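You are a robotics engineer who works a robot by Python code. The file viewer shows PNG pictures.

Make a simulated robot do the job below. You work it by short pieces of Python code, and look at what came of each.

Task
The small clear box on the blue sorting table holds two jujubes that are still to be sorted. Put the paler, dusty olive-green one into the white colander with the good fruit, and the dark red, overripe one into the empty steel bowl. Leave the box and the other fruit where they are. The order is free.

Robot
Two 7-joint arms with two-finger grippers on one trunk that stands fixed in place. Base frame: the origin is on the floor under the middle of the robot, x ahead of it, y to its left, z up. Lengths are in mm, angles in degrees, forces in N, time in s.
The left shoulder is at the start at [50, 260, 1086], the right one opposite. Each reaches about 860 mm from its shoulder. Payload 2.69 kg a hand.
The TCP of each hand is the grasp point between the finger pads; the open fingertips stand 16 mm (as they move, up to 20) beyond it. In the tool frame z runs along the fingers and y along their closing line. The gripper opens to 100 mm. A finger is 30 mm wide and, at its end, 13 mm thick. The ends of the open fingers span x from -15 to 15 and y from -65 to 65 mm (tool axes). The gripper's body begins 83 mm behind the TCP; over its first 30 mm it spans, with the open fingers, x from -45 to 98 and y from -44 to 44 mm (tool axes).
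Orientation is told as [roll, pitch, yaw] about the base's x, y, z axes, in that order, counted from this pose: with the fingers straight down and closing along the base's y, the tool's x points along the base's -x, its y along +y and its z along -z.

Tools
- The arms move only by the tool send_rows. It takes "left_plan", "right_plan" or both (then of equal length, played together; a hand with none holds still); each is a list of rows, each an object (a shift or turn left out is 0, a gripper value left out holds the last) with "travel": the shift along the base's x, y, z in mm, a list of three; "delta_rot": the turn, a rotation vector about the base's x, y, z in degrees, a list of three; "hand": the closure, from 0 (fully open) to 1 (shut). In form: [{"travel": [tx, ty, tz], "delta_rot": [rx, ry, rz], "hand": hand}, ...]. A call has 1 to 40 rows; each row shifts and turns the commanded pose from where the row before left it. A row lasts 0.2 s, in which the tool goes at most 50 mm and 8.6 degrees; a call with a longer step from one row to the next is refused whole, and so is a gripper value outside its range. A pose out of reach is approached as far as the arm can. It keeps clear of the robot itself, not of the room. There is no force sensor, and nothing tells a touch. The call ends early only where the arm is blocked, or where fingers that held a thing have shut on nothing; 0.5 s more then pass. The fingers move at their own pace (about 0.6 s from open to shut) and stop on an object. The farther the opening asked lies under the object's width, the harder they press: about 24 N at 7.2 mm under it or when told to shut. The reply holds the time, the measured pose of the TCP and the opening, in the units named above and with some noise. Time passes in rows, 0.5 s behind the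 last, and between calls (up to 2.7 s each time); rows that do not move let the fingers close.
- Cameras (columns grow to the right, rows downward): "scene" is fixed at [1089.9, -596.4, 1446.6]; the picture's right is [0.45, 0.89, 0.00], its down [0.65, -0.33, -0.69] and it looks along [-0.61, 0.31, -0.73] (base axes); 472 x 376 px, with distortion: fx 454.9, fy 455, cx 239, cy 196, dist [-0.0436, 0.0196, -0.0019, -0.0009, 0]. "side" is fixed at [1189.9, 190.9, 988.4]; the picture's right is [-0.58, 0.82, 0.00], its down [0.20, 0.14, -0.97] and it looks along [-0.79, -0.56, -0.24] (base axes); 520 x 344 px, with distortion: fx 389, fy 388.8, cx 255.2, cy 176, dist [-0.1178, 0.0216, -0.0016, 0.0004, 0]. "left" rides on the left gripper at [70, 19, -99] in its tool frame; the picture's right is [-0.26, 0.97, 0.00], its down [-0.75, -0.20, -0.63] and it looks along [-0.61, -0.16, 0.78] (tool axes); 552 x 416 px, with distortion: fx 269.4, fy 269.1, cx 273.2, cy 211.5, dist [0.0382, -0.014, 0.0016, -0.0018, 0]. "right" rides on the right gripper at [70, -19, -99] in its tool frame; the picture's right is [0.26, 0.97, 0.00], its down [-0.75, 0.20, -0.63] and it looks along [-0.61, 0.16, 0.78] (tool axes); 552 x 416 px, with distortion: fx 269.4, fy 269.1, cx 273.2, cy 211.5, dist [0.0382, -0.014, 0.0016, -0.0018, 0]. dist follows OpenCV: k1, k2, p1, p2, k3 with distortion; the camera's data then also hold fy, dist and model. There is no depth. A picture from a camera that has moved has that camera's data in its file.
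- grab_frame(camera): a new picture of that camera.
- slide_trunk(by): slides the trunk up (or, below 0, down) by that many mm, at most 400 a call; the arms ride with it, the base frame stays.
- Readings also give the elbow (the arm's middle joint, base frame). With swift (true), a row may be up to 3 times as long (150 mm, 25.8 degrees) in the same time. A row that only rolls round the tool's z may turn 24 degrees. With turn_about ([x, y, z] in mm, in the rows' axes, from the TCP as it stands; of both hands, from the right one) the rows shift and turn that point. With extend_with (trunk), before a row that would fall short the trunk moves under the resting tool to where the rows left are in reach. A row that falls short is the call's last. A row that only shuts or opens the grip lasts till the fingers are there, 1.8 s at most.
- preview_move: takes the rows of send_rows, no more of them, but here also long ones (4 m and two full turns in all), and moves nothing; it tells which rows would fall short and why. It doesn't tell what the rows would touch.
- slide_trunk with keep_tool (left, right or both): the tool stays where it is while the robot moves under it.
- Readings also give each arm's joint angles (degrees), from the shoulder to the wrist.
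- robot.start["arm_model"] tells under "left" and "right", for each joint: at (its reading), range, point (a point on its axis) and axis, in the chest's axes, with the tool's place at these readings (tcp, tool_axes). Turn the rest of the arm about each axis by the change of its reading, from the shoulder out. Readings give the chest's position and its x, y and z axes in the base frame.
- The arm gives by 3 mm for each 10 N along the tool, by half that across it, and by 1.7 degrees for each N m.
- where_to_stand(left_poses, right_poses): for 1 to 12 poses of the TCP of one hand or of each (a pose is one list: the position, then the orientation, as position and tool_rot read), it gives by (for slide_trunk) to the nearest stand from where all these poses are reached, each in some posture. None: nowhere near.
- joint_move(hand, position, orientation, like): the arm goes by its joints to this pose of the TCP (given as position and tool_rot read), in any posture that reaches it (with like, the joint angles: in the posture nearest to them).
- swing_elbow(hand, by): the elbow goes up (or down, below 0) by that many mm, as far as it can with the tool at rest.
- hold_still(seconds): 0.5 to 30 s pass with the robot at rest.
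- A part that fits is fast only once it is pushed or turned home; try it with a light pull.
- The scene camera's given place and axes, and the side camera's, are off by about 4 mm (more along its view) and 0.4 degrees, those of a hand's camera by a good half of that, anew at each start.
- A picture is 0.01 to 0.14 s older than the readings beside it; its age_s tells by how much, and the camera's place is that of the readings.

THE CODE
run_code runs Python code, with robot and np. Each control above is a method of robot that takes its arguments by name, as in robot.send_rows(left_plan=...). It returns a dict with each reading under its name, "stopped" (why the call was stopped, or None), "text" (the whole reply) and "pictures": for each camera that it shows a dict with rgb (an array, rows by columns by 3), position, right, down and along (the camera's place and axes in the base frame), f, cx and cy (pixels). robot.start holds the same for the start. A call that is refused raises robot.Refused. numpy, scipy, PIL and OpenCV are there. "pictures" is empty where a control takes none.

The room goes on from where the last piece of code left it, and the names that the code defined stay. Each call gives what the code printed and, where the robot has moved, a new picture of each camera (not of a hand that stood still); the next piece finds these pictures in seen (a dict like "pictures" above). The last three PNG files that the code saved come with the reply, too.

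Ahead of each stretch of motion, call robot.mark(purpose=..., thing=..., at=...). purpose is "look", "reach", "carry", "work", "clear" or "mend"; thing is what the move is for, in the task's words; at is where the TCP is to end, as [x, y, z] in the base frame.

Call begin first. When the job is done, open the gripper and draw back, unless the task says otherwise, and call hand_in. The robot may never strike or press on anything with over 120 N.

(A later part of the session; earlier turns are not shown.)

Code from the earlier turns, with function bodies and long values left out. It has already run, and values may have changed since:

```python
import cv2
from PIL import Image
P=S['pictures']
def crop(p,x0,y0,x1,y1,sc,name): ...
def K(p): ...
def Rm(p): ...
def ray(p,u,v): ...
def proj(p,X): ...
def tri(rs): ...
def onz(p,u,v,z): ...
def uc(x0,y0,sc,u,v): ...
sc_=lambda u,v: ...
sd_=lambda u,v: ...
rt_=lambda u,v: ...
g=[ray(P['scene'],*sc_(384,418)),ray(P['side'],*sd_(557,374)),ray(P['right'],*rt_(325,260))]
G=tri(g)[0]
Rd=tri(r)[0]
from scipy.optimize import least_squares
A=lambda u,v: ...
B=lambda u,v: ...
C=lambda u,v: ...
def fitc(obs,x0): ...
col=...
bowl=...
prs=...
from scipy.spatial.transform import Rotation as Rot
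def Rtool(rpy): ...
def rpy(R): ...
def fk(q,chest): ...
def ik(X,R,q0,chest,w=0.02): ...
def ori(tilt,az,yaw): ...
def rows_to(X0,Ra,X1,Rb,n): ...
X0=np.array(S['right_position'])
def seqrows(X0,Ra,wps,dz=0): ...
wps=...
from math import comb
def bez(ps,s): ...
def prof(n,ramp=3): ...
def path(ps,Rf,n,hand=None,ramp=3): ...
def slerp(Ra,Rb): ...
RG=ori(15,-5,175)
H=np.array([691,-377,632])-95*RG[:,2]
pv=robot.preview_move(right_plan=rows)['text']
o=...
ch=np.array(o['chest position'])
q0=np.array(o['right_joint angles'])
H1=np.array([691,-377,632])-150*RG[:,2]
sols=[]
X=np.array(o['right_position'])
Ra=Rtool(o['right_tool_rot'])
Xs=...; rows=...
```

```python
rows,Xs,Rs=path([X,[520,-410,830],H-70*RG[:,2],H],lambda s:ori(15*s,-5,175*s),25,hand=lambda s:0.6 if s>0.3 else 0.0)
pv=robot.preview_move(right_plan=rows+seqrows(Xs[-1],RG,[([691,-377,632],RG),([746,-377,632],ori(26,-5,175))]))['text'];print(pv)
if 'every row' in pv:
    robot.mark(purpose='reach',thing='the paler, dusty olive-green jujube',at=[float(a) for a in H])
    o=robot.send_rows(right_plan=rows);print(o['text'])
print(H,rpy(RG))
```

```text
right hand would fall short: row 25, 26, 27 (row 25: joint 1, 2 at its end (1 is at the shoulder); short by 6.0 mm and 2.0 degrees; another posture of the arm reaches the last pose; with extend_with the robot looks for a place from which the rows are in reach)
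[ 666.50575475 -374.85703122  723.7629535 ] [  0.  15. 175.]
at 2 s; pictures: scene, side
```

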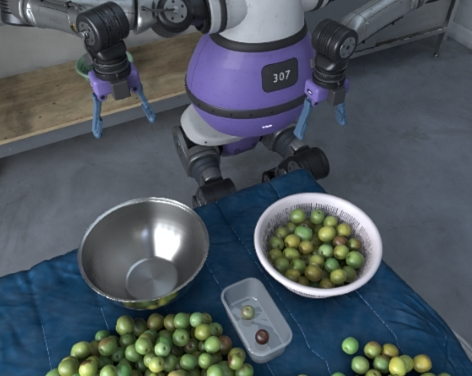

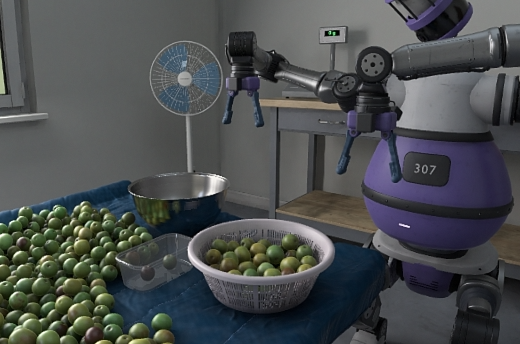

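```python
tips=np.array([[sx*15,sy*65,20] for sx in (-1,1) for sy in (-1,1)])
for d in (180,195,210):
  H2=np.array([691,-377,632])-d*RG[:,2]
  for seed in ([90,45,-87,68,82,-81,-151],[105,45,-105,68,92,-76,-151]):
    q,e=ik(H2,RG,np.array(seed,float),ch)
    zs=[];zt=[]
    for s in np.linspace(0,1,41):
        x,r,p=fk(q0+(q-q0)*s,ch);zs.append(x[2]);zt.append((x+tips@r.T)[:,2].min())
    print(d,H2.round(),q.round(),fk(q,ch)[2][3].round(),round(min(zs)),round(min(zt)))
```

```text
180 [ 645. -373.  806.] [  94.   45.  -86.   70.   83.  -84. -151.] [ 294. -481.  964.] 775 739
180 [ 645. -373.  806.] [ 104.   45. -105.   70.   94.  -76. -150.] [ 291. -479. 1003.] 762 725
195 [ 641. -373.  820.] [  95.   46.  -85.   70.   83.  -86. -150.] [ 293. -483.  969.] 785 748
195 [ 641. -373.  820.] [ 106.   45. -104.   70.   94.  -78. -150.] [ 288. -480. 1009.] 772 735
210 [ 637. -372.  835.] [  96.   46.  -85.   71.   84.  -87. -150.] [ 291. -484.  975.] 794 757
210 [ 637. -372.  835.] [ 107.   45. -104.   71.   94.  -79. -150.] [ 285. -482. 1015.] 781 744
at 2 s; pictures: none, as the robot has not moved
```

```python
H2=np.array([691,-377,632])-210*RG[:,2]
robot.mark(purpose='reach',thing='the paler, dusty olive-green jujube',at=[float(a) for a in H2])
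o=robot.joint_move(hand='right',position=[float(a) for a in H2],orientation=[0,15,175],like=[96,46,-85,71,84,-87,-150]);print(o['text'])
```

```text
clock: 6.3
left_position: [441.3, -58.8, 809.9]
left_tool_rot: [0.0, 0.0, 0.1]
left_opening: 99.8
left_joint angles: [110.8, 1.4, -102.9, 84.2, -67.8, 80.6, -101.4]
left_elbow: [359.1, 247.9, 1060.7]
right_position: [636.1, -372.7, 835.9]
right_tool_rot: [0.2, 15.1, 175.3]
right_opening: 99.8
right_joint angles: [94.4, 45.9, -81.7, 71.3, 81.5, -89.0, -150.4]
right_elbow: [294.3, -484.4, 968.8]
trunk travel left (down, up): [-4.0, 319.0]
chest position: [-0.7, -0.1, 946.3]
chest axes: [[1.0, 0.0, -0.0001], [0.0, 1.0, 0.0], [0.0001, 0.0, 1.0]]
at 6 s; pictures: scene, right, side
```

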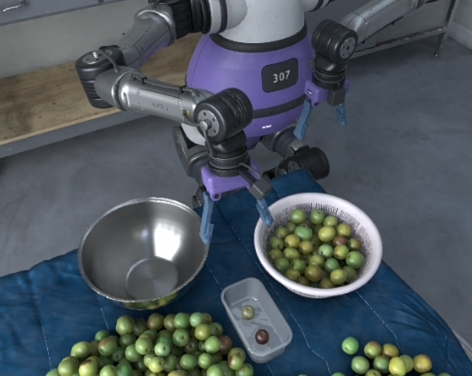

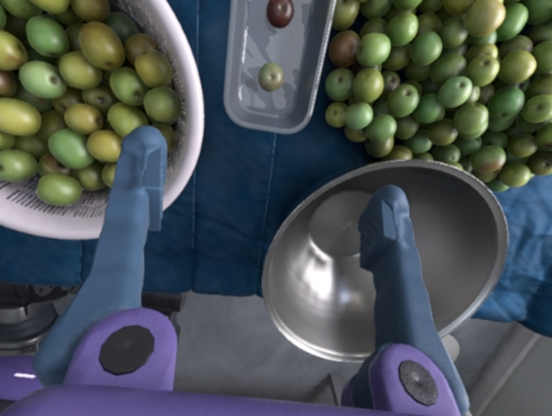

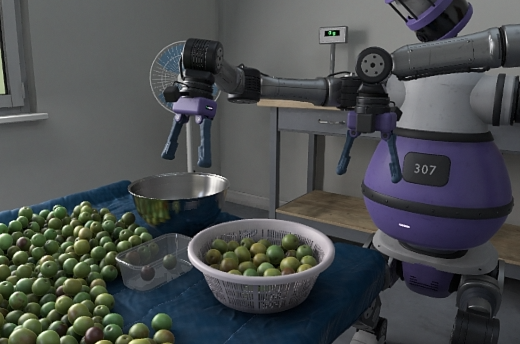

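```python
V1=dict(seen);o1=o
p=V1['right'];print(p['position'],proj(p,[G,Rd]))
crop(p,210,0,350,140,7,'a.png')
crop(p,100,110,450,300,3,'b.png')
```

```text
[ 680.7 -357.7  948.1] [[271.02691023  78.57687853]
 [280.02898771  14.20674725]]
at 6 s; pictures: a.png, b.png
```

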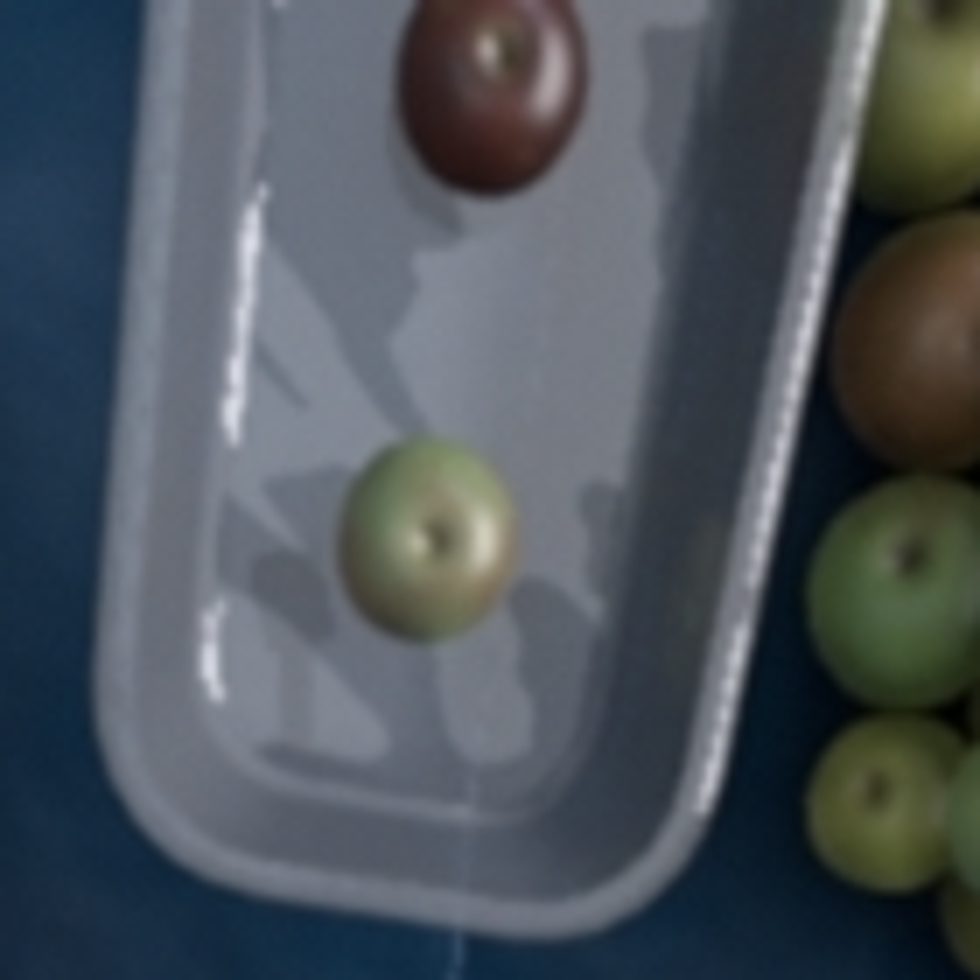

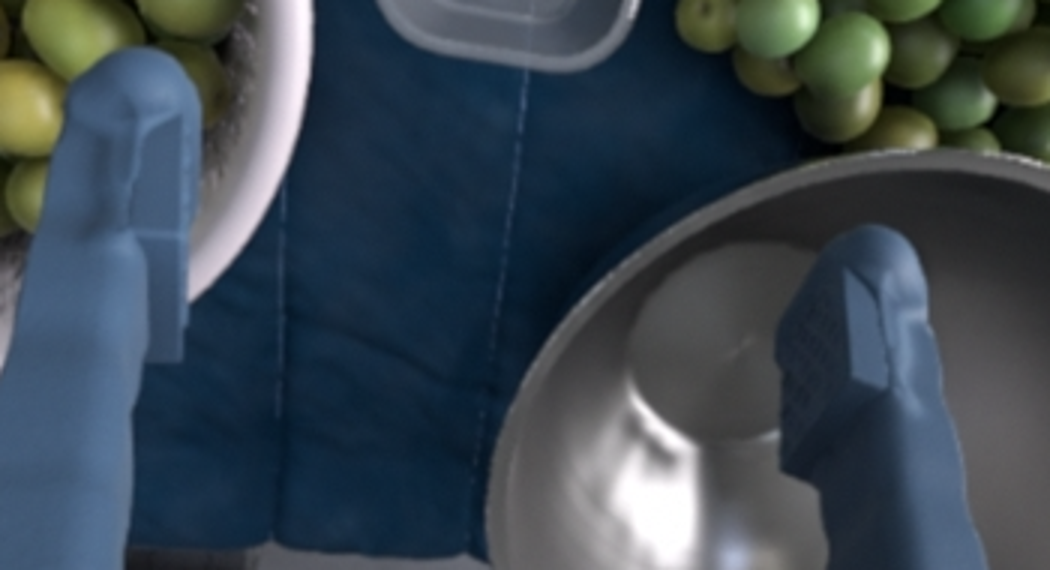

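```python
h1=lambda u,v:uc(210,0,7,u,v)
g.append(ray(p,*h1(429,540)));r_=[ray(P['scene'],*sc_(497,614)),ray(P['side'],*sd_(382,465)),ray(P['right'],*rt_(282,374)),ray(p,*h1(493,75))]
print(tri(g),tri(r_),tri(g[2:]),tri(r_[2:]))
print('floor',[onz(p,*h1(*q),607).round()[:2] for q in [(255,200),(208,650),(665,200),(600,650),(400,805)]])
print('rim in',[onz(p,*h1(*q),658).round()[:2] for q in [(185,50),(135,650),(830,50),(700,700),(420,888)]])
def cur(o): return np.array(o['right_position']),Rtool(o['right_tool_rot'])
X,Ra=cur(o)
RG=ori(14,-2,178)
H=np.array([692,-377,631])-68*RG[:,2]
rows,Xs,Rs=path([X,H],slerp(Ra,RG),7,hand=0.61,ramp=2)
pv=robot.preview_move(right_plan=rows+seqrows(Xs[-1],RG,[([692,-377,629],RG),([747,-377,630],ori(26,-2,178))]))['text'];print(pv)
if 'every row' in pv:
    robot.mark(purpose='reach',thing='the paler, dusty olive-green jujube',at=[float(a) for a in H])
    o=robot.send_rows(right_plan=rows);print(o['text'],H)
```

```text
(array([ 693.23775343, -377.36675179,  624.42953392]), [2.7, 1.9, 0.8, 1.1]) (array([ 751.22317033, -377.13597837,  621.72720981]), [2.9, 2.1, 2.2, 2.0]) (array([ 694.4792139 , -377.32455344,  622.12603688]), [0.1, 0.1]) (array([ 754.48038418, -376.91684996,  615.63146292]), [0.3, 0.3])
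floor [array([ 735., -345.]), array([ 673., -345.]), array([ 746., -406.]), array([ 684., -409.]), array([ 655., -380.])]
rim in [array([ 741., -337.]), array([ 673., -337.]), array([ 755., -416.]), array([ 679., -417.]), array([ 648., -381.])]
every row is in reach
clock: 8.2
left_position: [441.3, -58.9, 810.1]
left_tool_rot: [0.0, 0.0, 0.1]
left_opening: 99.8
left_joint angles: [110.8, 1.4, -102.9, 84.2, -67.8, 80.6, -101.3]
left_elbow: [359.5, 247.6, 1058.2]
right_position: [677.4, -374.8, 696.8]
right_tool_rot: [-0.2, 13.9, 178.0]
right_opening: 38.3
right_joint angles: [82.3, 38.8, -84.4, 56.5, 80.0, -74.2, -159.7]
right_elbow: [314.5, -448.8, 913.9]
right joints allow a turn about the tool's z of: [330.0, -10.0]
trunk travel left (down, up): [-4.0, 319.0]
chest position: [-0.7, -0.2, 946.4]
chest axes: [[1.0, 0.0, 0.0], [0.0, 1.0, 0.0001], [0.0, -0.0001, 1.0]] [ 675.55933241 -376.42587924  696.98010939]
at 8 s; pictures: scene, right, side
```

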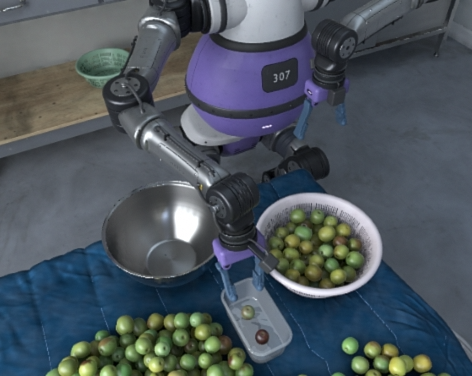

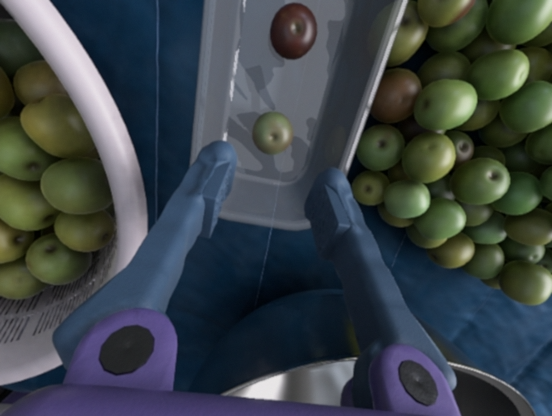

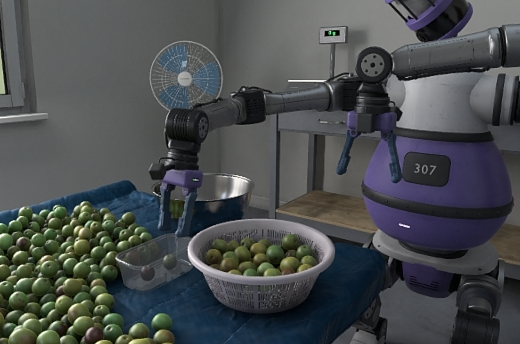

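```python
V2=dict(seen);o2=o
crop(V2['scene'],60,160,300,376,4,'a.png')
crop(V2['side'],100,130,300,300,5,'b.png')
crop(V1['scene'],60,160,300,376,4,'c.png')
# clearance of the last move to the old rim, fingers fully open
t=np.linspace(0,2*np.pi,360);b=bowl[0];rim=np.c_[b[0]+b[3]*np.cos(t),b[1]+b[3]*np.sin(t),b[2]+0*t]
def boxd(pts,lo_,hi_): return np.linalg.norm(np.maximum(0,np.maximum(lo_-pts,pts-hi_)),axis=1).min()
for x,r in zip(Xs,Rs):
    l=(rim-x)@r;print(x.round(),round(boxd(l,np.array([-15,-65,-83]),np.array([15,65,20]))),round(boxd(l,np.array([-45,-44,-150]),np.array([98,44,-83]))))
q=proj(V1['right'],rim);print('old rim in hand pic',q.min(0),q.max(0))
```

```text
[ 636. -373.  836.] 86 177
[ 639. -373.  827.] 77 168
[ 644. -373.  808.] 59 150
[ 652. -374.  780.] 34 122
[ 660. -375.  753.] 23 95
[ 668. -376.  725.] 24 67
[ 673. -376.  706.] 24 49
[ 676. -376.  697.] 25 40
old rim in hand pic [260.0451543  162.00768878] [506.40848284 365.33186107]
at 8 s; pictures: a.png, b.png, c.png
```

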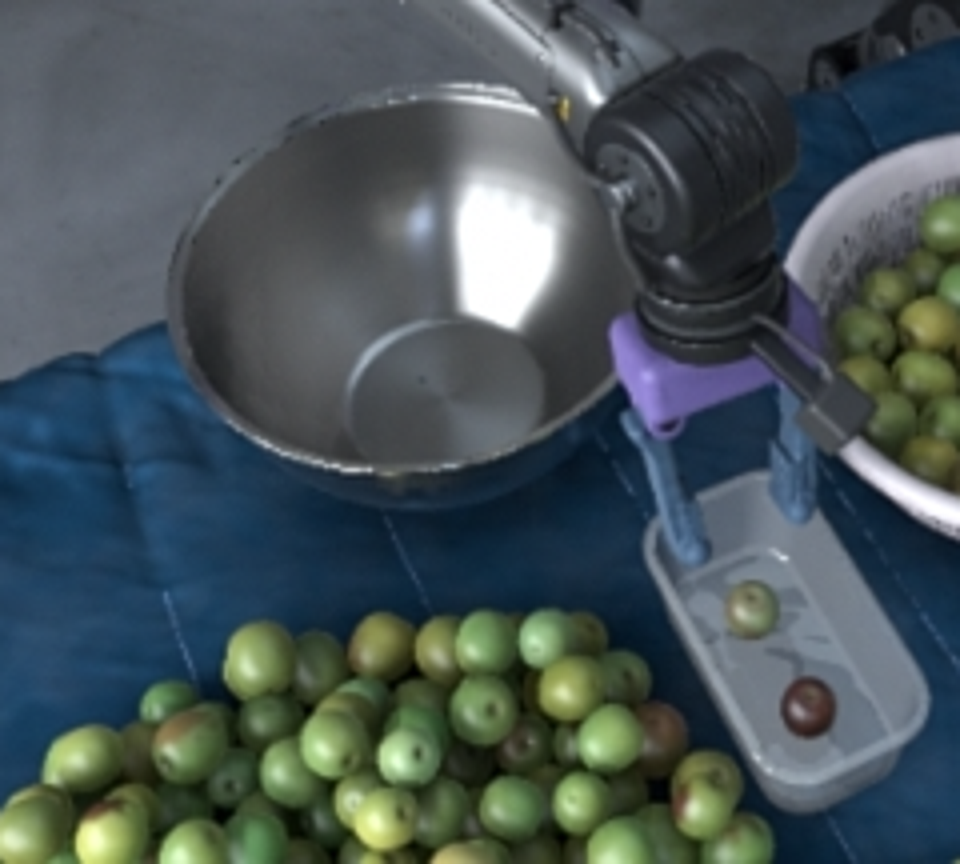

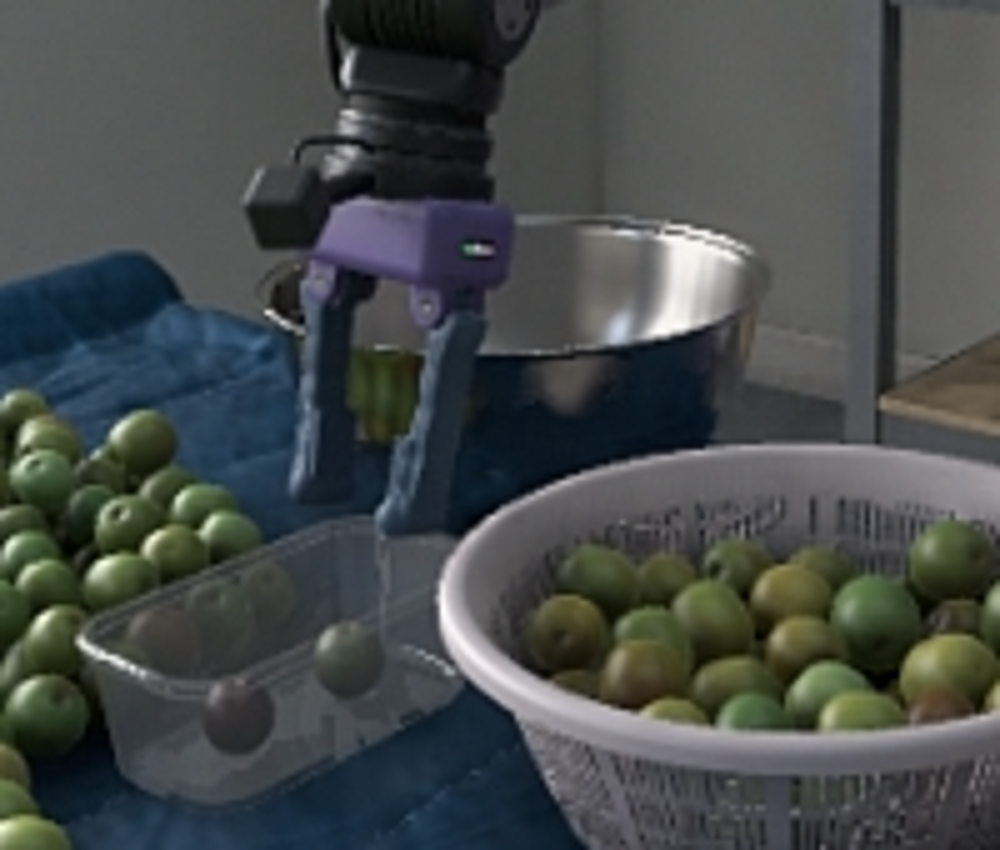

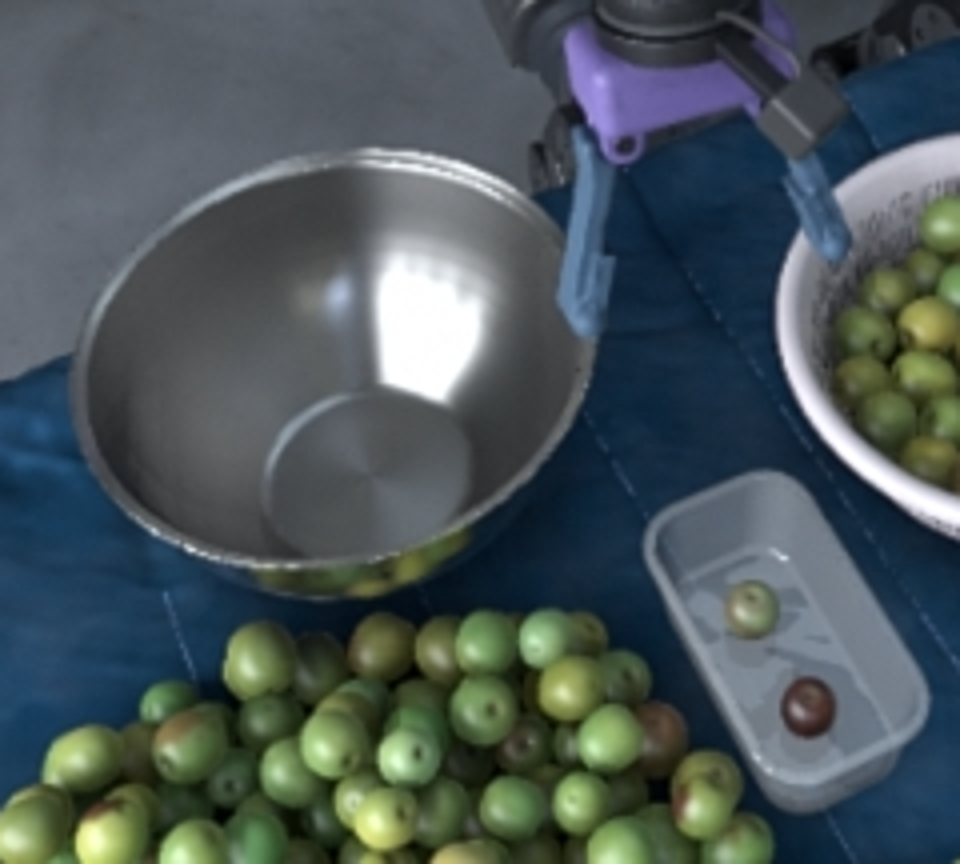

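```python
A2=lambda u,v:uc(60,160,4,u,v); B2=lambda u,v:uc(100,130,5,u,v)
bowl2=fitc([(V2['scene'],[A2(*a) for a in [(166,300),(450,84),(290,123),(205,205),(215,410),(380,475),(520,445),(600,392)]]),
 (V2['side'],[B2(*a) for a in [(256,298),(773,278),(560,214),(540,357),(700,328)]]),
 (V2['right'],[(340,358),(230,390),(500,376)])],[480,-470,727,129])
print(bowl,bowl2,onz(V2['scene'],*A2(446,400),602),onz(V1['scene'],*A2(368,477),602))
f=robot.grab_frame(camera='scene');pp=f['pictures']['scene']
d=np.abs(cv2.GaussianBlur(pp['rgb'].astype(float),(5,5),0)-cv2.GaussianBlur(V2['scene']['rgb'].astype(float),(5,5),0)).max(2);print('max diff',d[170:300,90:250].max(),f.get('clock'))
crop(V2['right'],180,0,400,260,4,'a.png')
print(proj(V2['right'],[[693.2,-377.4,624.4],[751.2,-377.1,621.7]]))
```

```text
(array([ 517.7, -518.9,  727. ,  129. ]), np.float64(1.6)) (array([ 491.3, -463.5,  725.2,  130.8]), np.float64(4.3)) [ 485.45786979 -463.94066906  602.        ] [ 514.46956782 -520.50756496  602.        ]
max diff 1.8203125 None
[[274.37927553 137.57702089]
 [295.01711966  38.11360358]]
at 8 s; pictures: a.png
```

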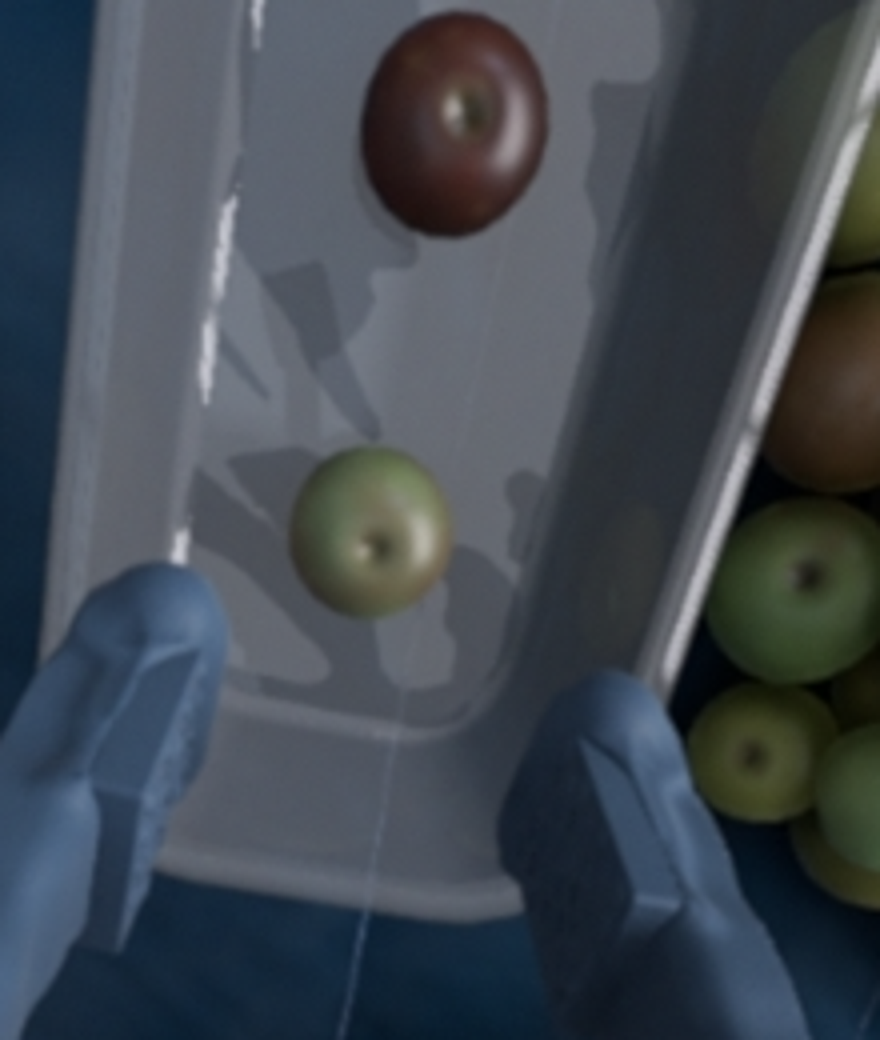

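```python
h2=lambda u,v:uc(180,0,4,u,v)
p=V2['right'];X,Ra=cur(o)
def tool_ray(p,X,R,u,v):
    a,d=ray(p,u,v); return (a-X)@R,d@R
print('cam in tool',tool_ray(p,X,Ra,0,0)[0])
for xx in (12,15):
  for a,b in (((197,650),(583,740)),((138,797),(633,893)),((92,790),(680,905))):
    out=[]
    for q in (a,b):
        c,d=tool_ray(p,X,Ra,*h2(*q));out.append((c+d*(xx-c[0])/d[0]).round(1))
    print(xx,out)
cams={'scene':(P['scene'],0),'side':(P['side'],1),'r0':(P['right'],2),'r1':(V1['right'],2),'r2':(V2['right'],2)}
obs=[(0,'scene',sc_(384,418)),(0,'side',sd_(557,374)),(0,'r0',rt_(325,260)),(0,'r1',h1(429,540)),(0,'r2',h2(372,532)),
     (1,'scene',sc_(497,614)),(1,'side',sd_(382,465)),(1,'r0',rt_(282,374)),(1,'r1',h1(493,76)),(1,'r2',h2(454,128))]
def pert(p,e):
    R=Rm(p);q=dict(p);q['position']=p['position']+R.T@e[:3];R2=Rot.from_rotvec(np.radians(e[3:])).as_matrix()@R
    q['right'],q['down'],q['along']=R2;return q
def f(x):
    pts=x[:6].reshape(2,3);E=x[6:].reshape(3,6);out=[]
    for i,c,uv in obs:
        pc,k=cams[c];s={'r1':.8,'r2':1.1}.get(c,.4);out+=list((proj(pert(pc,E[k]),pts[i])[0]-uv)/s)
    out+=list((E/np.array([[3,3,5,.3,.3,.3]]*2+[[1.7,1.7,2.7,.17,.17,.17]])).ravel());return np.array(out)
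s=least_squares(f,np.r_[G,Rd,np.zeros(18)]);print(s.x[:6].round(1),s.x[6:].reshape(3,6).round(2),s.fun[:20].round(1))
print('sd',np.sqrt(np.diag(np.linalg.inv(s.jac.T@s.jac)))[:6].round(1))
E=s.x[6:].reshape(3,6);G2=s.x[:3];R2=s.x[3:6]
pe=pert(p,E[2])
print('diam',np.linalg.norm(onz(pe,*h2(290,535),G2[2])-onz(pe,*h2(455,535),G2[2])),np.linalg.norm(onz(pe,*h2(361,130),R2[2])-onz(pe,*h2(548,130),R2[2])))
print('floor',[onz(pe,*h2(*q),606).round()[:2] for q in [(228,200),(182,540),(630,200),(520,590),(320,722)]])
print('rim in',[onz(pe,*h2(*q),658).round()[:2] for q in [(140,50),(92,550),(835,50),(645,640),(350,880)]])
# overlay of finger tips in the side picture
def overlay(p,pts,x0,y0,x1,y1,sc,name):
    im=np.array(Image.fromarray(np.asarray(p['rgb'])[y0:y1,x0:x1].astype('uint8')).resize(((x1-x0)*sc,(y1-y0)*sc),Image.BICUBIC))
    for u,v in proj(p,pts): cv2.circle(im,(int((u-x0+.5)*sc),int((v-y0+.5)*sc)),3,(255,0,0),-1)
    Image.fromarray(im).save(name)
tp=X+np.array([[sx*15,sy*26,20] for sx in (-1,1) for sy in (-1,1)])@Ra.T
overlay(pert(V2['side'],E[1]),np.r_[tp,[G2,R2,G2+[0,0,16],G2-[0,0,16]]],125,195,215,295,10,'a.png')
overlay(pert(V2['scene'],E[0]),np.r_[tp,[G2,R2]],205,255,300,355,10,'b.png')
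```

```text
cam in tool [ 71.34374513 -18.14396189 -98.79335341]
12 [array([ 12. , -21.9,   4.1]), array([12. , 22.3,  4. ])]
12 [array([ 12. , -23.6, -23. ]), array([ 12. ,  23.2, -22. ])]
12 [array([ 12. , -27.5, -23.3]), array([ 12. ,  27.9, -22.3])]
15 [array([ 15. , -21.7,  -1.1]), array([15. , 20.2, -1.2])]
15 [array([ 15. , -23.3, -26.8]), array([ 15. ,  21.1, -25.9])]
15 [array([ 15. , -27. , -27.1]), array([ 15. ,  25.6, -26.2])]
[ 694.6 -377.   620.9  753.3 -376.6  618.7] [[ 0.27  1.38 -1.52  0.23 -0.05 -0.01]
 [ 0.45  1.03 -0.62  0.11 -0.04  0.08]
 [ 0.63  1.09  0.18 -0.06  0.04  0.08]] [ 0.1 -0.2 -0.1 -0.4  0.2 -1.  -0.6 -1.2  0.6  0.4 -0.   0.3  0.1  0.5
 -0.   1.2 -0.8 -0.4  0.6  1.1]
sd [1.1 0.7 2.7 1.4 0.8 2.7]
diam 28.242112843014883 27.98331317973892
floor [array([ 738., -344.]), array([ 684., -344.]), array([ 753., -408.]), array([ 688., -408.]), array([ 655., -376.])]
rim in [array([ 746., -336.]), array([ 690., -336.]), array([ 765., -414.]), array([ 694., -415.]), array([ 647., -381.])]
at 8 s; pictures: a.png, b.png
```

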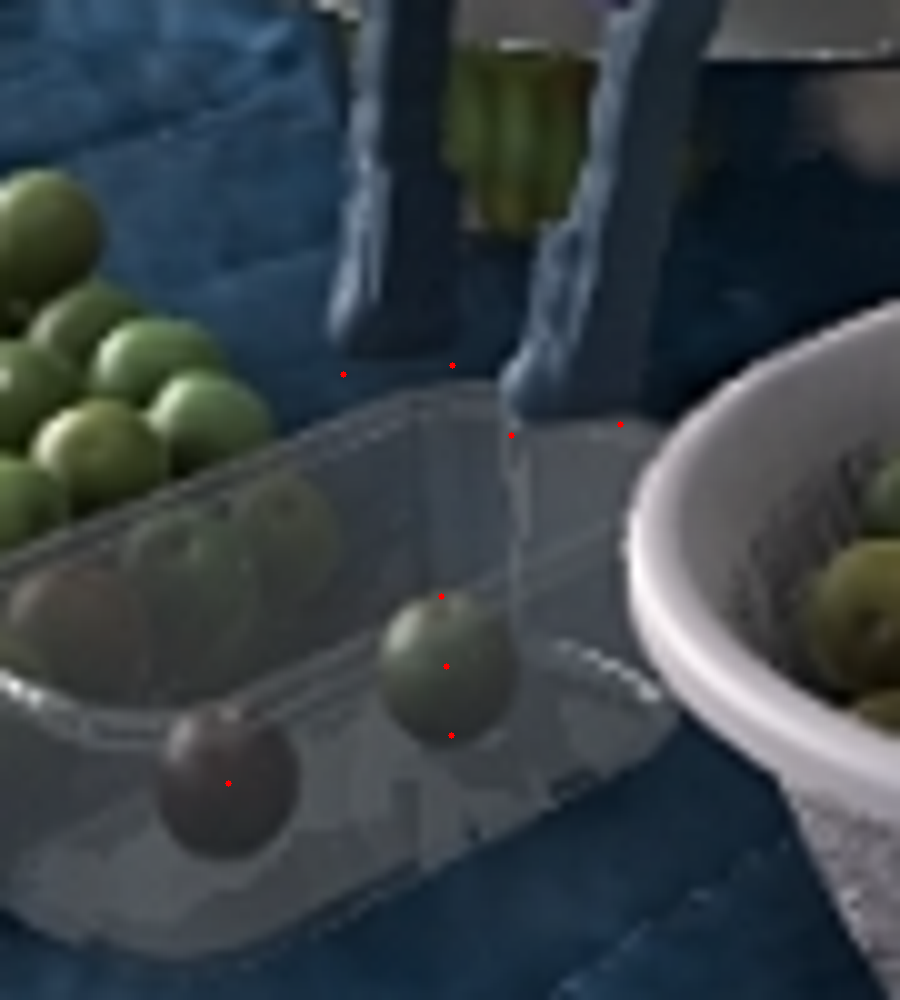

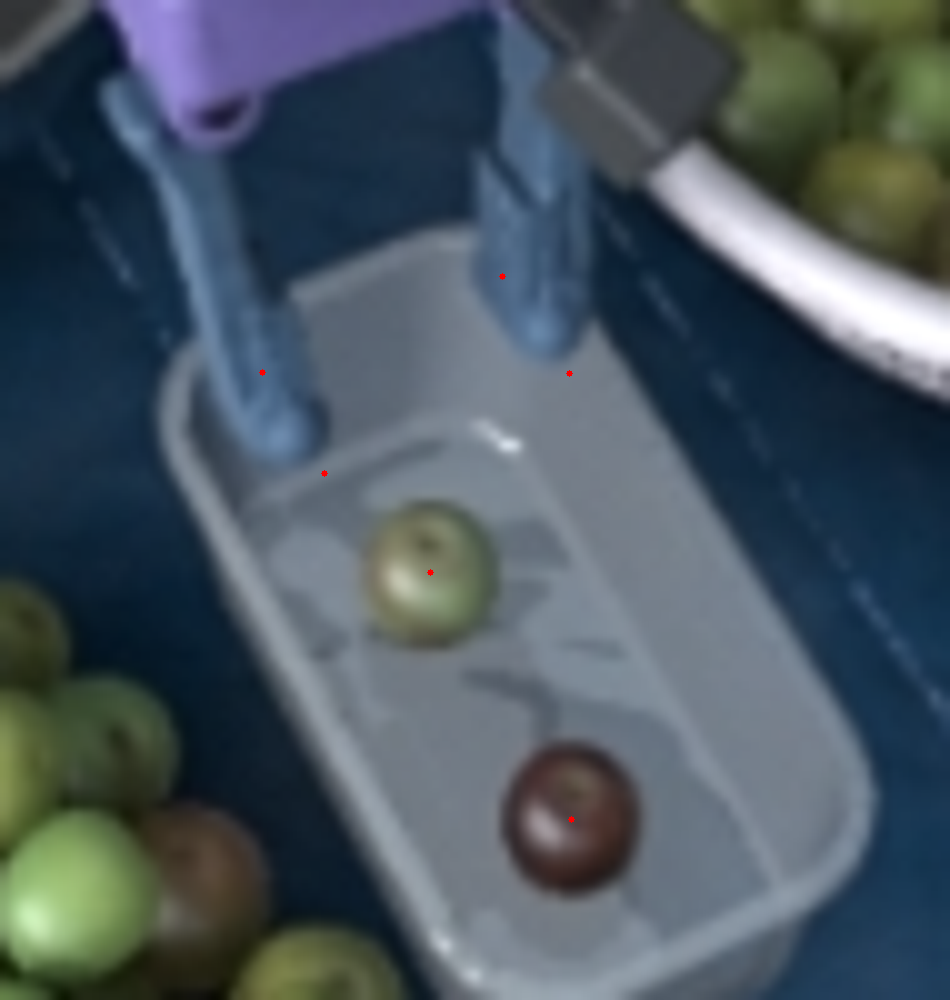

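```python
Rc=np.array([[0.2588,0.9659,0],[-0.7507,0.2011,-0.6293],[-0.6079,0.1629,0.7771]])
def avgcam(n=6):
    ps=[robot.grab_frame(camera='right')['pictures']['right'] for _ in range(n)]
    q=dict(ps[-1])
    for k in ('position','right','down','along'): q[k]=np.mean([a[k] for a in ps],0)
    q['rgb']=np.mean([a['rgb'] for a in ps],0).astype('uint8')
    R=Rm(q).T@Rc;U,_,V=np.linalg.svd(R);R=U@V
    return q,q['position']-R@np.array([70,-19,-99]),R,np.std([a['position'] for a in ps],0)
pa,Xa,Rav,sd=avgcam()
print(pa['position'],p['position'],Xa,rpy(Rav),sd)
cams['r2']=(pa,2)
s=least_squares(f,np.r_[G,Rd,np.zeros(18)]);print(s.x[:6].round(1),s.x[6:].reshape(3,6).round(2),s.fun[:20].round(1))
E=s.x[6:].reshape(3,6);G2=s.x[:3];R2=s.x[3:6]
for a,b in (((197,650),(583,740)),((138,797),(633,893)),((92,790),(680,905))):
    out=[]
    for q in (a,b):
        c,d=tool_ray(pert(pa,E[2]),Xa,Rav,*h2(*q));out.append((c+d*(12-c[0])/d[0]).round(1))
    print(out)
print('green in tool',(G2-Xa)@Rav)
```

```text
[ 723.5 -358.6  809.9] [ 723.5 -358.6  809.9] [ 678.5191095  -375.70010595  697.00046118] [ -0.18325705  13.80178132 177.96930765] [0.00000000e+00 5.68434189e-14 0.00000000e+00]
[ 694.6 -377.   620.9  753.3 -376.6  618.7] [[ 0.27  1.38 -1.52  0.23 -0.05 -0.01]
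 [ 0.45  1.03 -0.62  0.11 -0.04  0.08]
 [ 0.63  1.09  0.18 -0.06  0.04  0.08]] [ 0.1 -0.2 -0.1 -0.4  0.2 -1.  -0.6 -1.2  0.6  0.4 -0.   0.3  0.1  0.5
 -0.   1.2 -0.8 -0.4  0.6  1.1]
[array([ 12. , -21.9,   0.2]), array([12. , 20.9,  0.3])]
[array([ 12. , -23.5, -26.1]), array([ 12. ,  21.8, -24.9])]
[array([ 12. , -27.2, -26.4]), array([ 12. ,  26.4, -25.2])]
green in tool [-2.47095875  0.94557786 77.72002892]
at 8 s; pictures: none, as the robot has not moved
```

```python
X,Ra=cur(o);T=X+np.array([15.2,-1.6,-69.3])
rows,Xs,Rs=path([X,T],lambda s:Ra,6,ramp=2)
robot.mark(purpose='reach',thing='the paler, dusty olive-green jujube',at=[float(a) for a in T])
o=robot.send_rows(right_plan=rows+[{},{'hand':0.77}]);print(o['text'],T)
```

```text
clock: 10.7
left_position: [441.2, -58.9, 810.1]
left_tool_rot: [0.0, 0.0, 0.1]
left_opening: 99.8
left_joint angles: [110.7, 1.4, -102.9, 84.2, -67.8, 80.6, -101.4]
left_elbow: [359.5, 247.6, 1058.2]
right_position: [690.8, -377.2, 624.9]
right_tool_rot: [-0.2, 14.1, 177.7]
right_opening: 26.8
right_joint angles: [75.8, 33.1, -83.5, 45.3, 78.9, -67.0, -164.6]
right_elbow: [331.0, -421.6, 877.8]
right joints allow a turn about the tool's z of: [340.0, 0.0]
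trunk travel left (down, up): [-4.0, 319.0]
chest position: [-0.8, -0.1, 946.4]
chest axes: [[1.0, 0.0, 0.0001], [0.0, 1.0, 0.0], [-0.0001, 0.0, 1.0]] [ 692.6 -376.4  627.5]
at 11 s; pictures: scene, right, side
```

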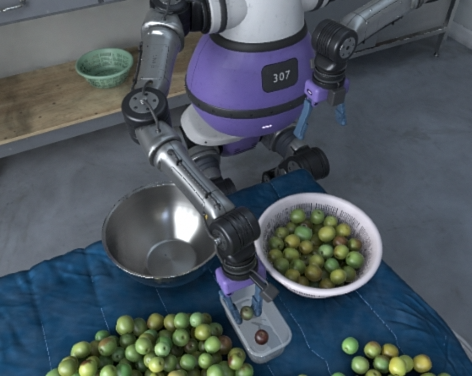

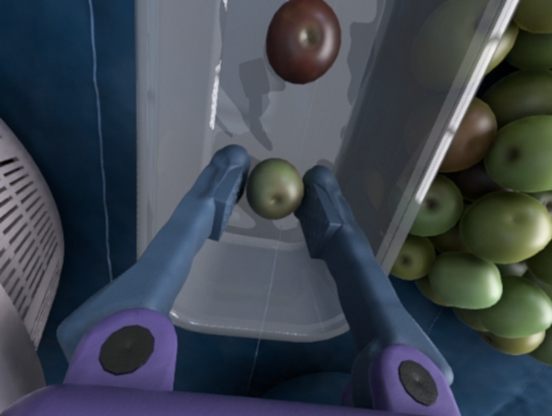

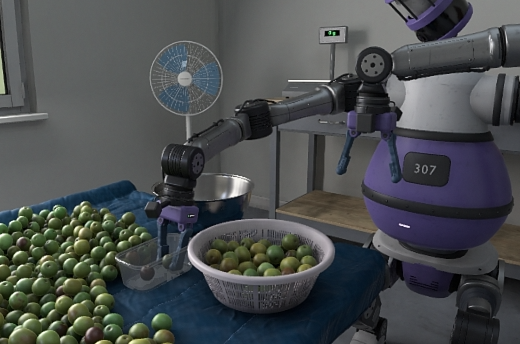

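```python
V3=dict(seen);o3=o
X,Ra=cur(o);RC=ori(8,-2,178);T=np.array([640.5,-187.5,722])
rows,Xs,Rs=path([X,X-135*Ra[:,2],[662,-377,790],[641,-200,790],T],slerp(Ra,RC),14,ramp=3)
c=col[0];crim=np.c_[c[0]+130*np.cos(t),c[1]+130*np.sin(t),695+0*t]
b=bowl2[0];rim=np.c_[b[0]+b[3]*np.cos(t),b[1]+b[3]*np.sin(t),727+0*t]
def clr(rm,x,r,w=38):
    l=(rm-x)@r;return round(min(boxd(l,np.array([-15,-w,-83]),np.array([15,w,22])),boxd(l,np.array([-45,-44,-150]),np.array([98,44,-83]))))
cl=[(clr(crim,x,r),clr(rim,x,r)) for x,r in zip(Xs,Rs)]
for x,c_ in zip(Xs,cl): print(x.round(),c_)
pv=robot.preview_move(right_plan=rows)['text'];print(pv)
if 'every row' in pv and min(a for a,_ in cl)>=8:
    robot.mark(purpose='carry',thing='the olive-green jujube into the white colander',at=[641,-187.5,696])
    o=robot.send_rows(right_plan=rows);print(o['text'],T)
```

```text
[ 691. -377.  625.] (15, 3)
[ 689. -377.  632.] (17, 3)
[ 686. -377.  646.] (24, 4)
[ 681. -376.  668.] (23, 11)
[ 674. -374.  696.] (21, 36)
[ 668. -367.  724.] (15, 38)
[ 662. -352.  749.] (29, 44)
[ 657. -328.  764.] (45, 53)
[ 653. -300.  771.] (52, 68)
[ 650. -270.  771.] (53, 85)
[ 646. -242.  766.] (59, 103)
[ 643. -215.  755.] (72, 122)
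[ 641. -197.  741.] (81, 135)
[ 641. -190.  729.] (85, 140)
[ 640. -188.  722.] (86, 140)
every row is in reach
clock: 13.9
left_position: [441.3, -58.9, 810.0]
left_tool_rot: [0.0, 0.0, 0.1]
left_opening: 99.8
left_joint angles: [110.8, 1.4, -102.8, 84.2, -67.8, 80.6, -101.4]
left_elbow: [358.6, 246.7, 1056.4]
right_position: [639.6, -187.1, 724.8]
right_tool_rot: [0.0, 8.0, 178.2]
right_opening: 26.8
right_joint angles: [85.3, 25.0, -84.8, 66.1, 79.3, -85.2, -137.0]
right_elbow: [354.6, -381.3, 924.6]
right joints allow a turn about the tool's z of: [310.0, -30.0]
trunk travel left (down, up): [-4.0, 319.0]
chest position: [-0.1, 0.2, 945.4]
chest axes: [[1.0, 0.0, -0.0001], [0.0, 1.0, 0.0001], [0.0001, -0.0001, 1.0]] [ 640.5 -187.5  722. ]
at 14 s; pictures: scene, right, side
```

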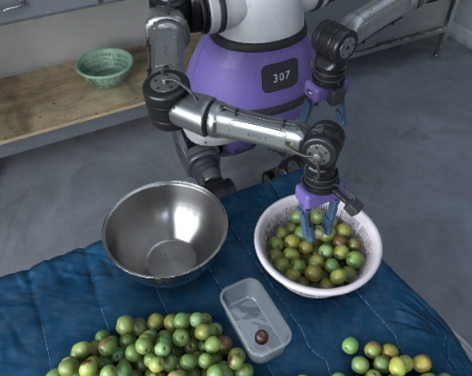

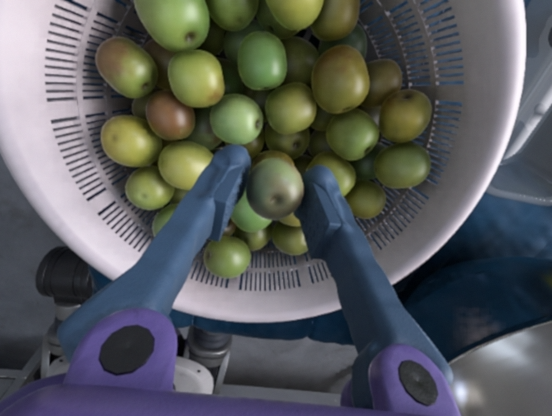

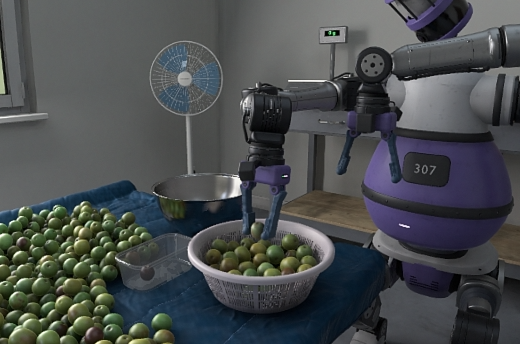

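```python
V4=dict(seen);pe=pert(V4['right'],E[2]);ps=pert(P['scene'],E[0])
for k,uv,w in (('g2',(237,119),52),('a',(291,108),51),('e',(352,135),51),('c',(262,60),52),('b',(196,78),55)):
    Xf,e=tri([ray(ps,*A(*prs[k][0])),ray(P['left'],*C(*prs[k][1])),ray(pe,*uv)])
    print(k,Xf.round(1),e,'diam',round(w*((Xf-pe['position'])@pe['along'])/269.4,1))
X,Ra=cur(o);c,d=tool_ray(pe,X,Ra,275,188.5)
for dd in (120,125,130,135): print(dd,(c+d*dd).round(1),56.5/269.4*dd)
```

```text
g2 [ 652.2 -165.4  649.2] [0.3, 1.8, 1.8] diam 34.2
a [ 666.2 -199.2  647.9] [0.3, 2.5, 2.6] diam 33.4
e [ 659.6 -243.   652.2] [0.5, 2.6, 2.1] diam 34.5
c [ 688.7 -175.2  649.2] [0.3, 2.5, 2.2] diam 31.0
b [ 672.7 -140.2  655.4] [1.4, 1.8, 2.6] diam 32.3
120 [5.2 1.  0.7] 25.167037861915368
125 [2.5 1.7 4.9] 26.215664439495175
130 [-0.2  2.4  9. ] 27.26429101707498
135 [-2.9  3.2 13.2] 28.31291759465479
at 14 s; pictures: none, as the robot has not moved
```

```python
crop(V3['right'],200,0,400,230,4,'a.png')
X,Ra=cur(o);T=np.array([642,-187.5,694.])
rows,Xs,Rs=path([X,T],lambda s:Ra,3,ramp=1)
for tl in (22,24,26,28):
  for yw in (175,177):
    RR=ori(tl,yw-180,yw);TR=np.array([750,-377,626.])
    print(tl,yw,robot.preview_move(right_plan=rows+seqrows(T,Ra,[([650,-230,760],ori(12,-2,178)),(TR-130*RR[:,2],RR),(TR,RR)]))['text'])
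robot.mark(purpose='carry',thing='the olive-green jujube into the white colander',at=[float(a) for a in T])
o=robot.send_rows(right_plan=rows);print(o['right_position'],o['right_opening'],o['stopped'])
if o['stopped'] is None:
    robot.mark(purpose='clear',thing='the olive-green jujube in the white colander',at=[float(a) for a in T])
    o=robot.send_rows(right_plan=[{'hand':0.61}]);print(o['text'])
```

```text
22 175 every row is in reach
22 177 right hand would fall short: row 6 (row 6: joint 7 at its end (1 is at the shoulder); short by 10.0 mm and 0.0 degrees; another posture of the arm reaches the last pose; with extend_with the robot looks for a place from which the rows are in reach)
24 175 every row is in reach
24 177 every row is in reach
26 175 every row is in reach
26 177 every row is in reach
28 175 every row is in reach
28 177 every row is in reach
[643.5, -189.0, 692.9] 26.8 None
clock: 15.5
left_position: [441.2, -58.9, 810.0]
left_tool_rot: [0.0, 0.0, 0.1]
left_opening: 99.8
left_joint angles: [110.8, 1.4, -102.8, 84.2, -67.8, 80.6, -101.4]
left_elbow: [358.6, 246.7, 1056.4]
right_position: [643.6, -188.9, 693.0]
right_tool_rot: [0.4, 7.9, 178.2]
right_opening: 39.0
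right_joint angles: [82.6, 23.9, -85.5, 63.9, 77.7, -82.7, -137.9]
right_elbow: [353.7, -375.3, 908.8]
right joints allow a turn about the tool's z of: [350.0, -30.0]
trunk travel left (down, up): [-4.0, 319.0]
chest position: [-0.2, 0.2, 945.4]
chest axes: [[1.0, 0.0, 0.0], [0.0, 1.0, 0.0], [0.0, 0.0, 1.0]]
at 16 s; pictures: scene, right, side, a.png
```

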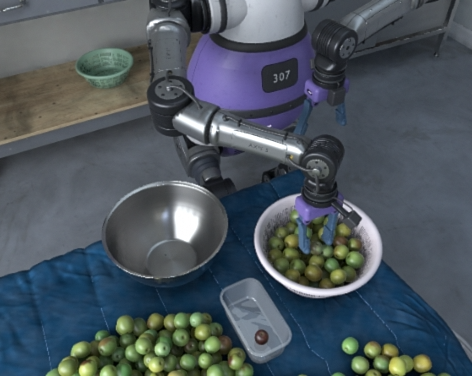

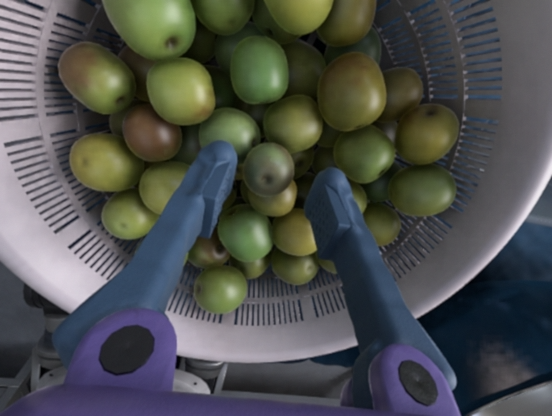

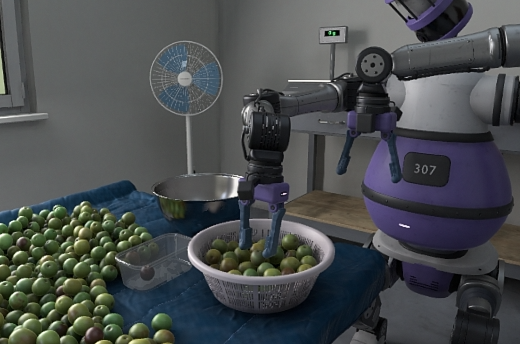

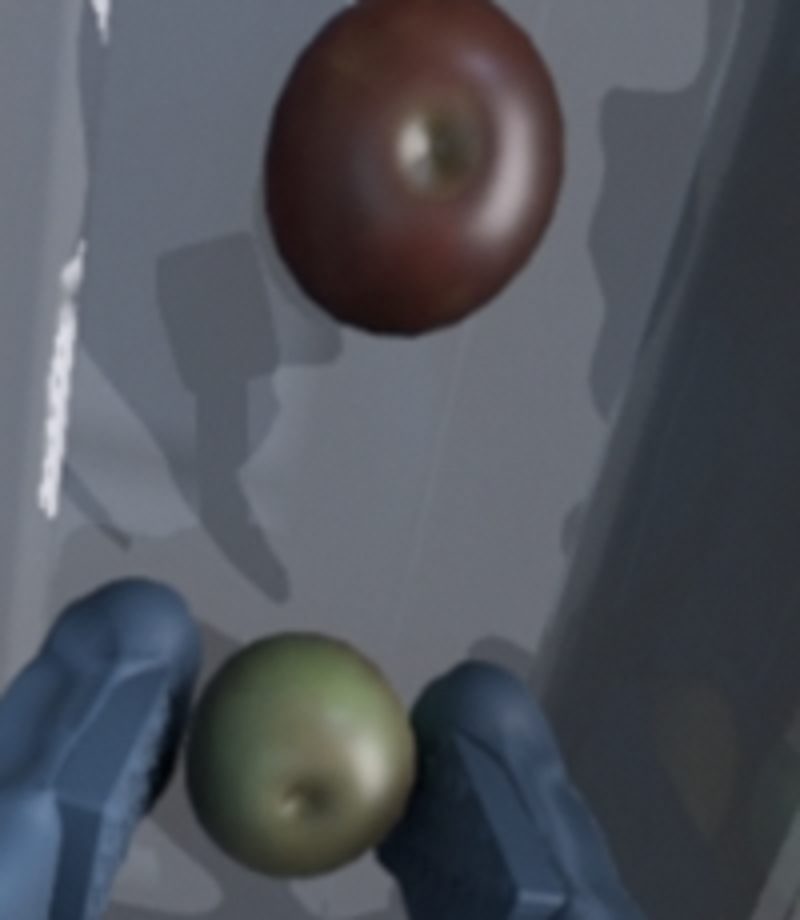

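```python
h3=lambda u,v:uc(200,0,4,u,v)
cams['r3']=(V3['right'],2)
obs+= [(0,'r3',h3(301,755)),(1,'r3',h3(415,166))]
def f(x):
    pts=x[:6].reshape(2,3);E=x[6:].reshape(3,6);out=[]
    for i,c,uv in obs:
        pc,k=cams[c];s={'r0':.6,'r1':1.1,'r2':1.8,'r3':2.8,'r5':1.8}.get(c,.4);out+=list((proj(pert(pc,E[k]),pts[i])[0]-uv)/s)
    out+=list((E/np.array([[3,3,5,.3,.3,.3]]*2+[[1.7,1.7,2.7,.17,.17,.17]])).ravel());return np.array(out)
s=least_squares(f,np.r_[G,Rd,np.zeros(18)]);print(s.x[:6].round(1),s.x[6:].reshape(3,6).round(2),s.fun[:24].round(1))
E=s.x[6:].reshape(3,6);R2=s.x[3:6]
X,Ra=cur(o);RR=ori(25,-4,176);TR=np.array([750,-376.5,626.]);HR=TR-62*RR[:,2]
rows,Xs,Rs=path([X,X-75*Ra[:,2],[665,-290,790],HR-95*RR[:,2],HR],slerp(Ra,RR),12,ramp=3)
cl=[(clr(crim,x,r),clr(rim,x,r)) for x,r in zip(Xs,Rs)]
for x,c_ in zip(Xs,cl): print(x.round(),c_)
pv=robot.preview_move(right_plan=rows+seqrows(HR,RR,[(TR,RR)]))['text'];print(pv)
if 'every row' in pv and min(min(a) for a in cl)>=10:
    robot.mark(purpose='reach',thing='the dark red, overripe jujube',at=[float(a) for a in TR])
    o=robot.send_rows(right_plan=rows);print(o['text'],HR)
```

```text
[ 694.7 -377.3  621.4  753.3 -376.8  619.5] [[ 0.22  1.34 -1.21  0.23 -0.04 -0.  ]
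 [ 0.35  0.81 -0.2   0.09 -0.03  0.06]
 [-0.22  0.84 -0.07 -0.01 -0.03 -0.03]] [ 0.  -0.  -0.2 -0.2  0.  -0.7  0.  -0.8  1.1  0.4  0.   0.1  0.2  0.3
 -0.   0.9 -0.3 -0.3  1.   0.9 -1.4  0.1 -0.6 -0.1]
[ 644. -189.  693.] (85, 128)
[ 643. -189.  701.] (84, 130)
[ 642. -193.  716.] (80, 132)
[ 643. -205.  737.] (72, 128)
[ 649. -231.  755.] (59, 112)
[ 657. -260.  764.] (48, 97)
[ 666. -291.  766.] (46, 84)
[ 677. -320.  760.] (39, 74)
[ 690. -346.  746.] (25, 69)
[ 703. -364.  724.] (23, 60)
[ 714. -372.  704.] (30, 42)
[ 720. -374.  689.] (32, 34)
[ 724. -375.  682.] (32, 33)
every row is in reach
clock: 18.4
left_position: [441.2, -58.9, 810.1]
left_tool_rot: [0.0, 0.0, 0.1]
left_opening: 99.8
left_joint angles: [110.8, 1.4, -102.8, 84.2, -67.8, 80.6, -101.4]
left_elbow: [358.6, 246.7, 1056.4]
right_position: [723.1, -374.0, 680.9]
right_tool_rot: [-0.3, 24.9, 176.1]
right_opening: 39.0
right_joint angles: [79.4, 35.8, -83.3, 51.9, 73.9, -61.7, -157.6]
right_elbow: [326.6, -439.4, 897.0]
right joints allow a turn about the tool's z of: [340.0, -10.0]
trunk travel left (down, up): [-4.0, 319.0]
chest position: [-0.3, 0.2, 945.4]
chest axes: [[1.0, 0.0, 0.0001], [0.0, 1.0, 0.0], [-0.0001, 0.0, 1.0]] [ 723.86149534 -374.6722177   682.1910828 ]
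at 18 s; pictures: scene, right, side
```

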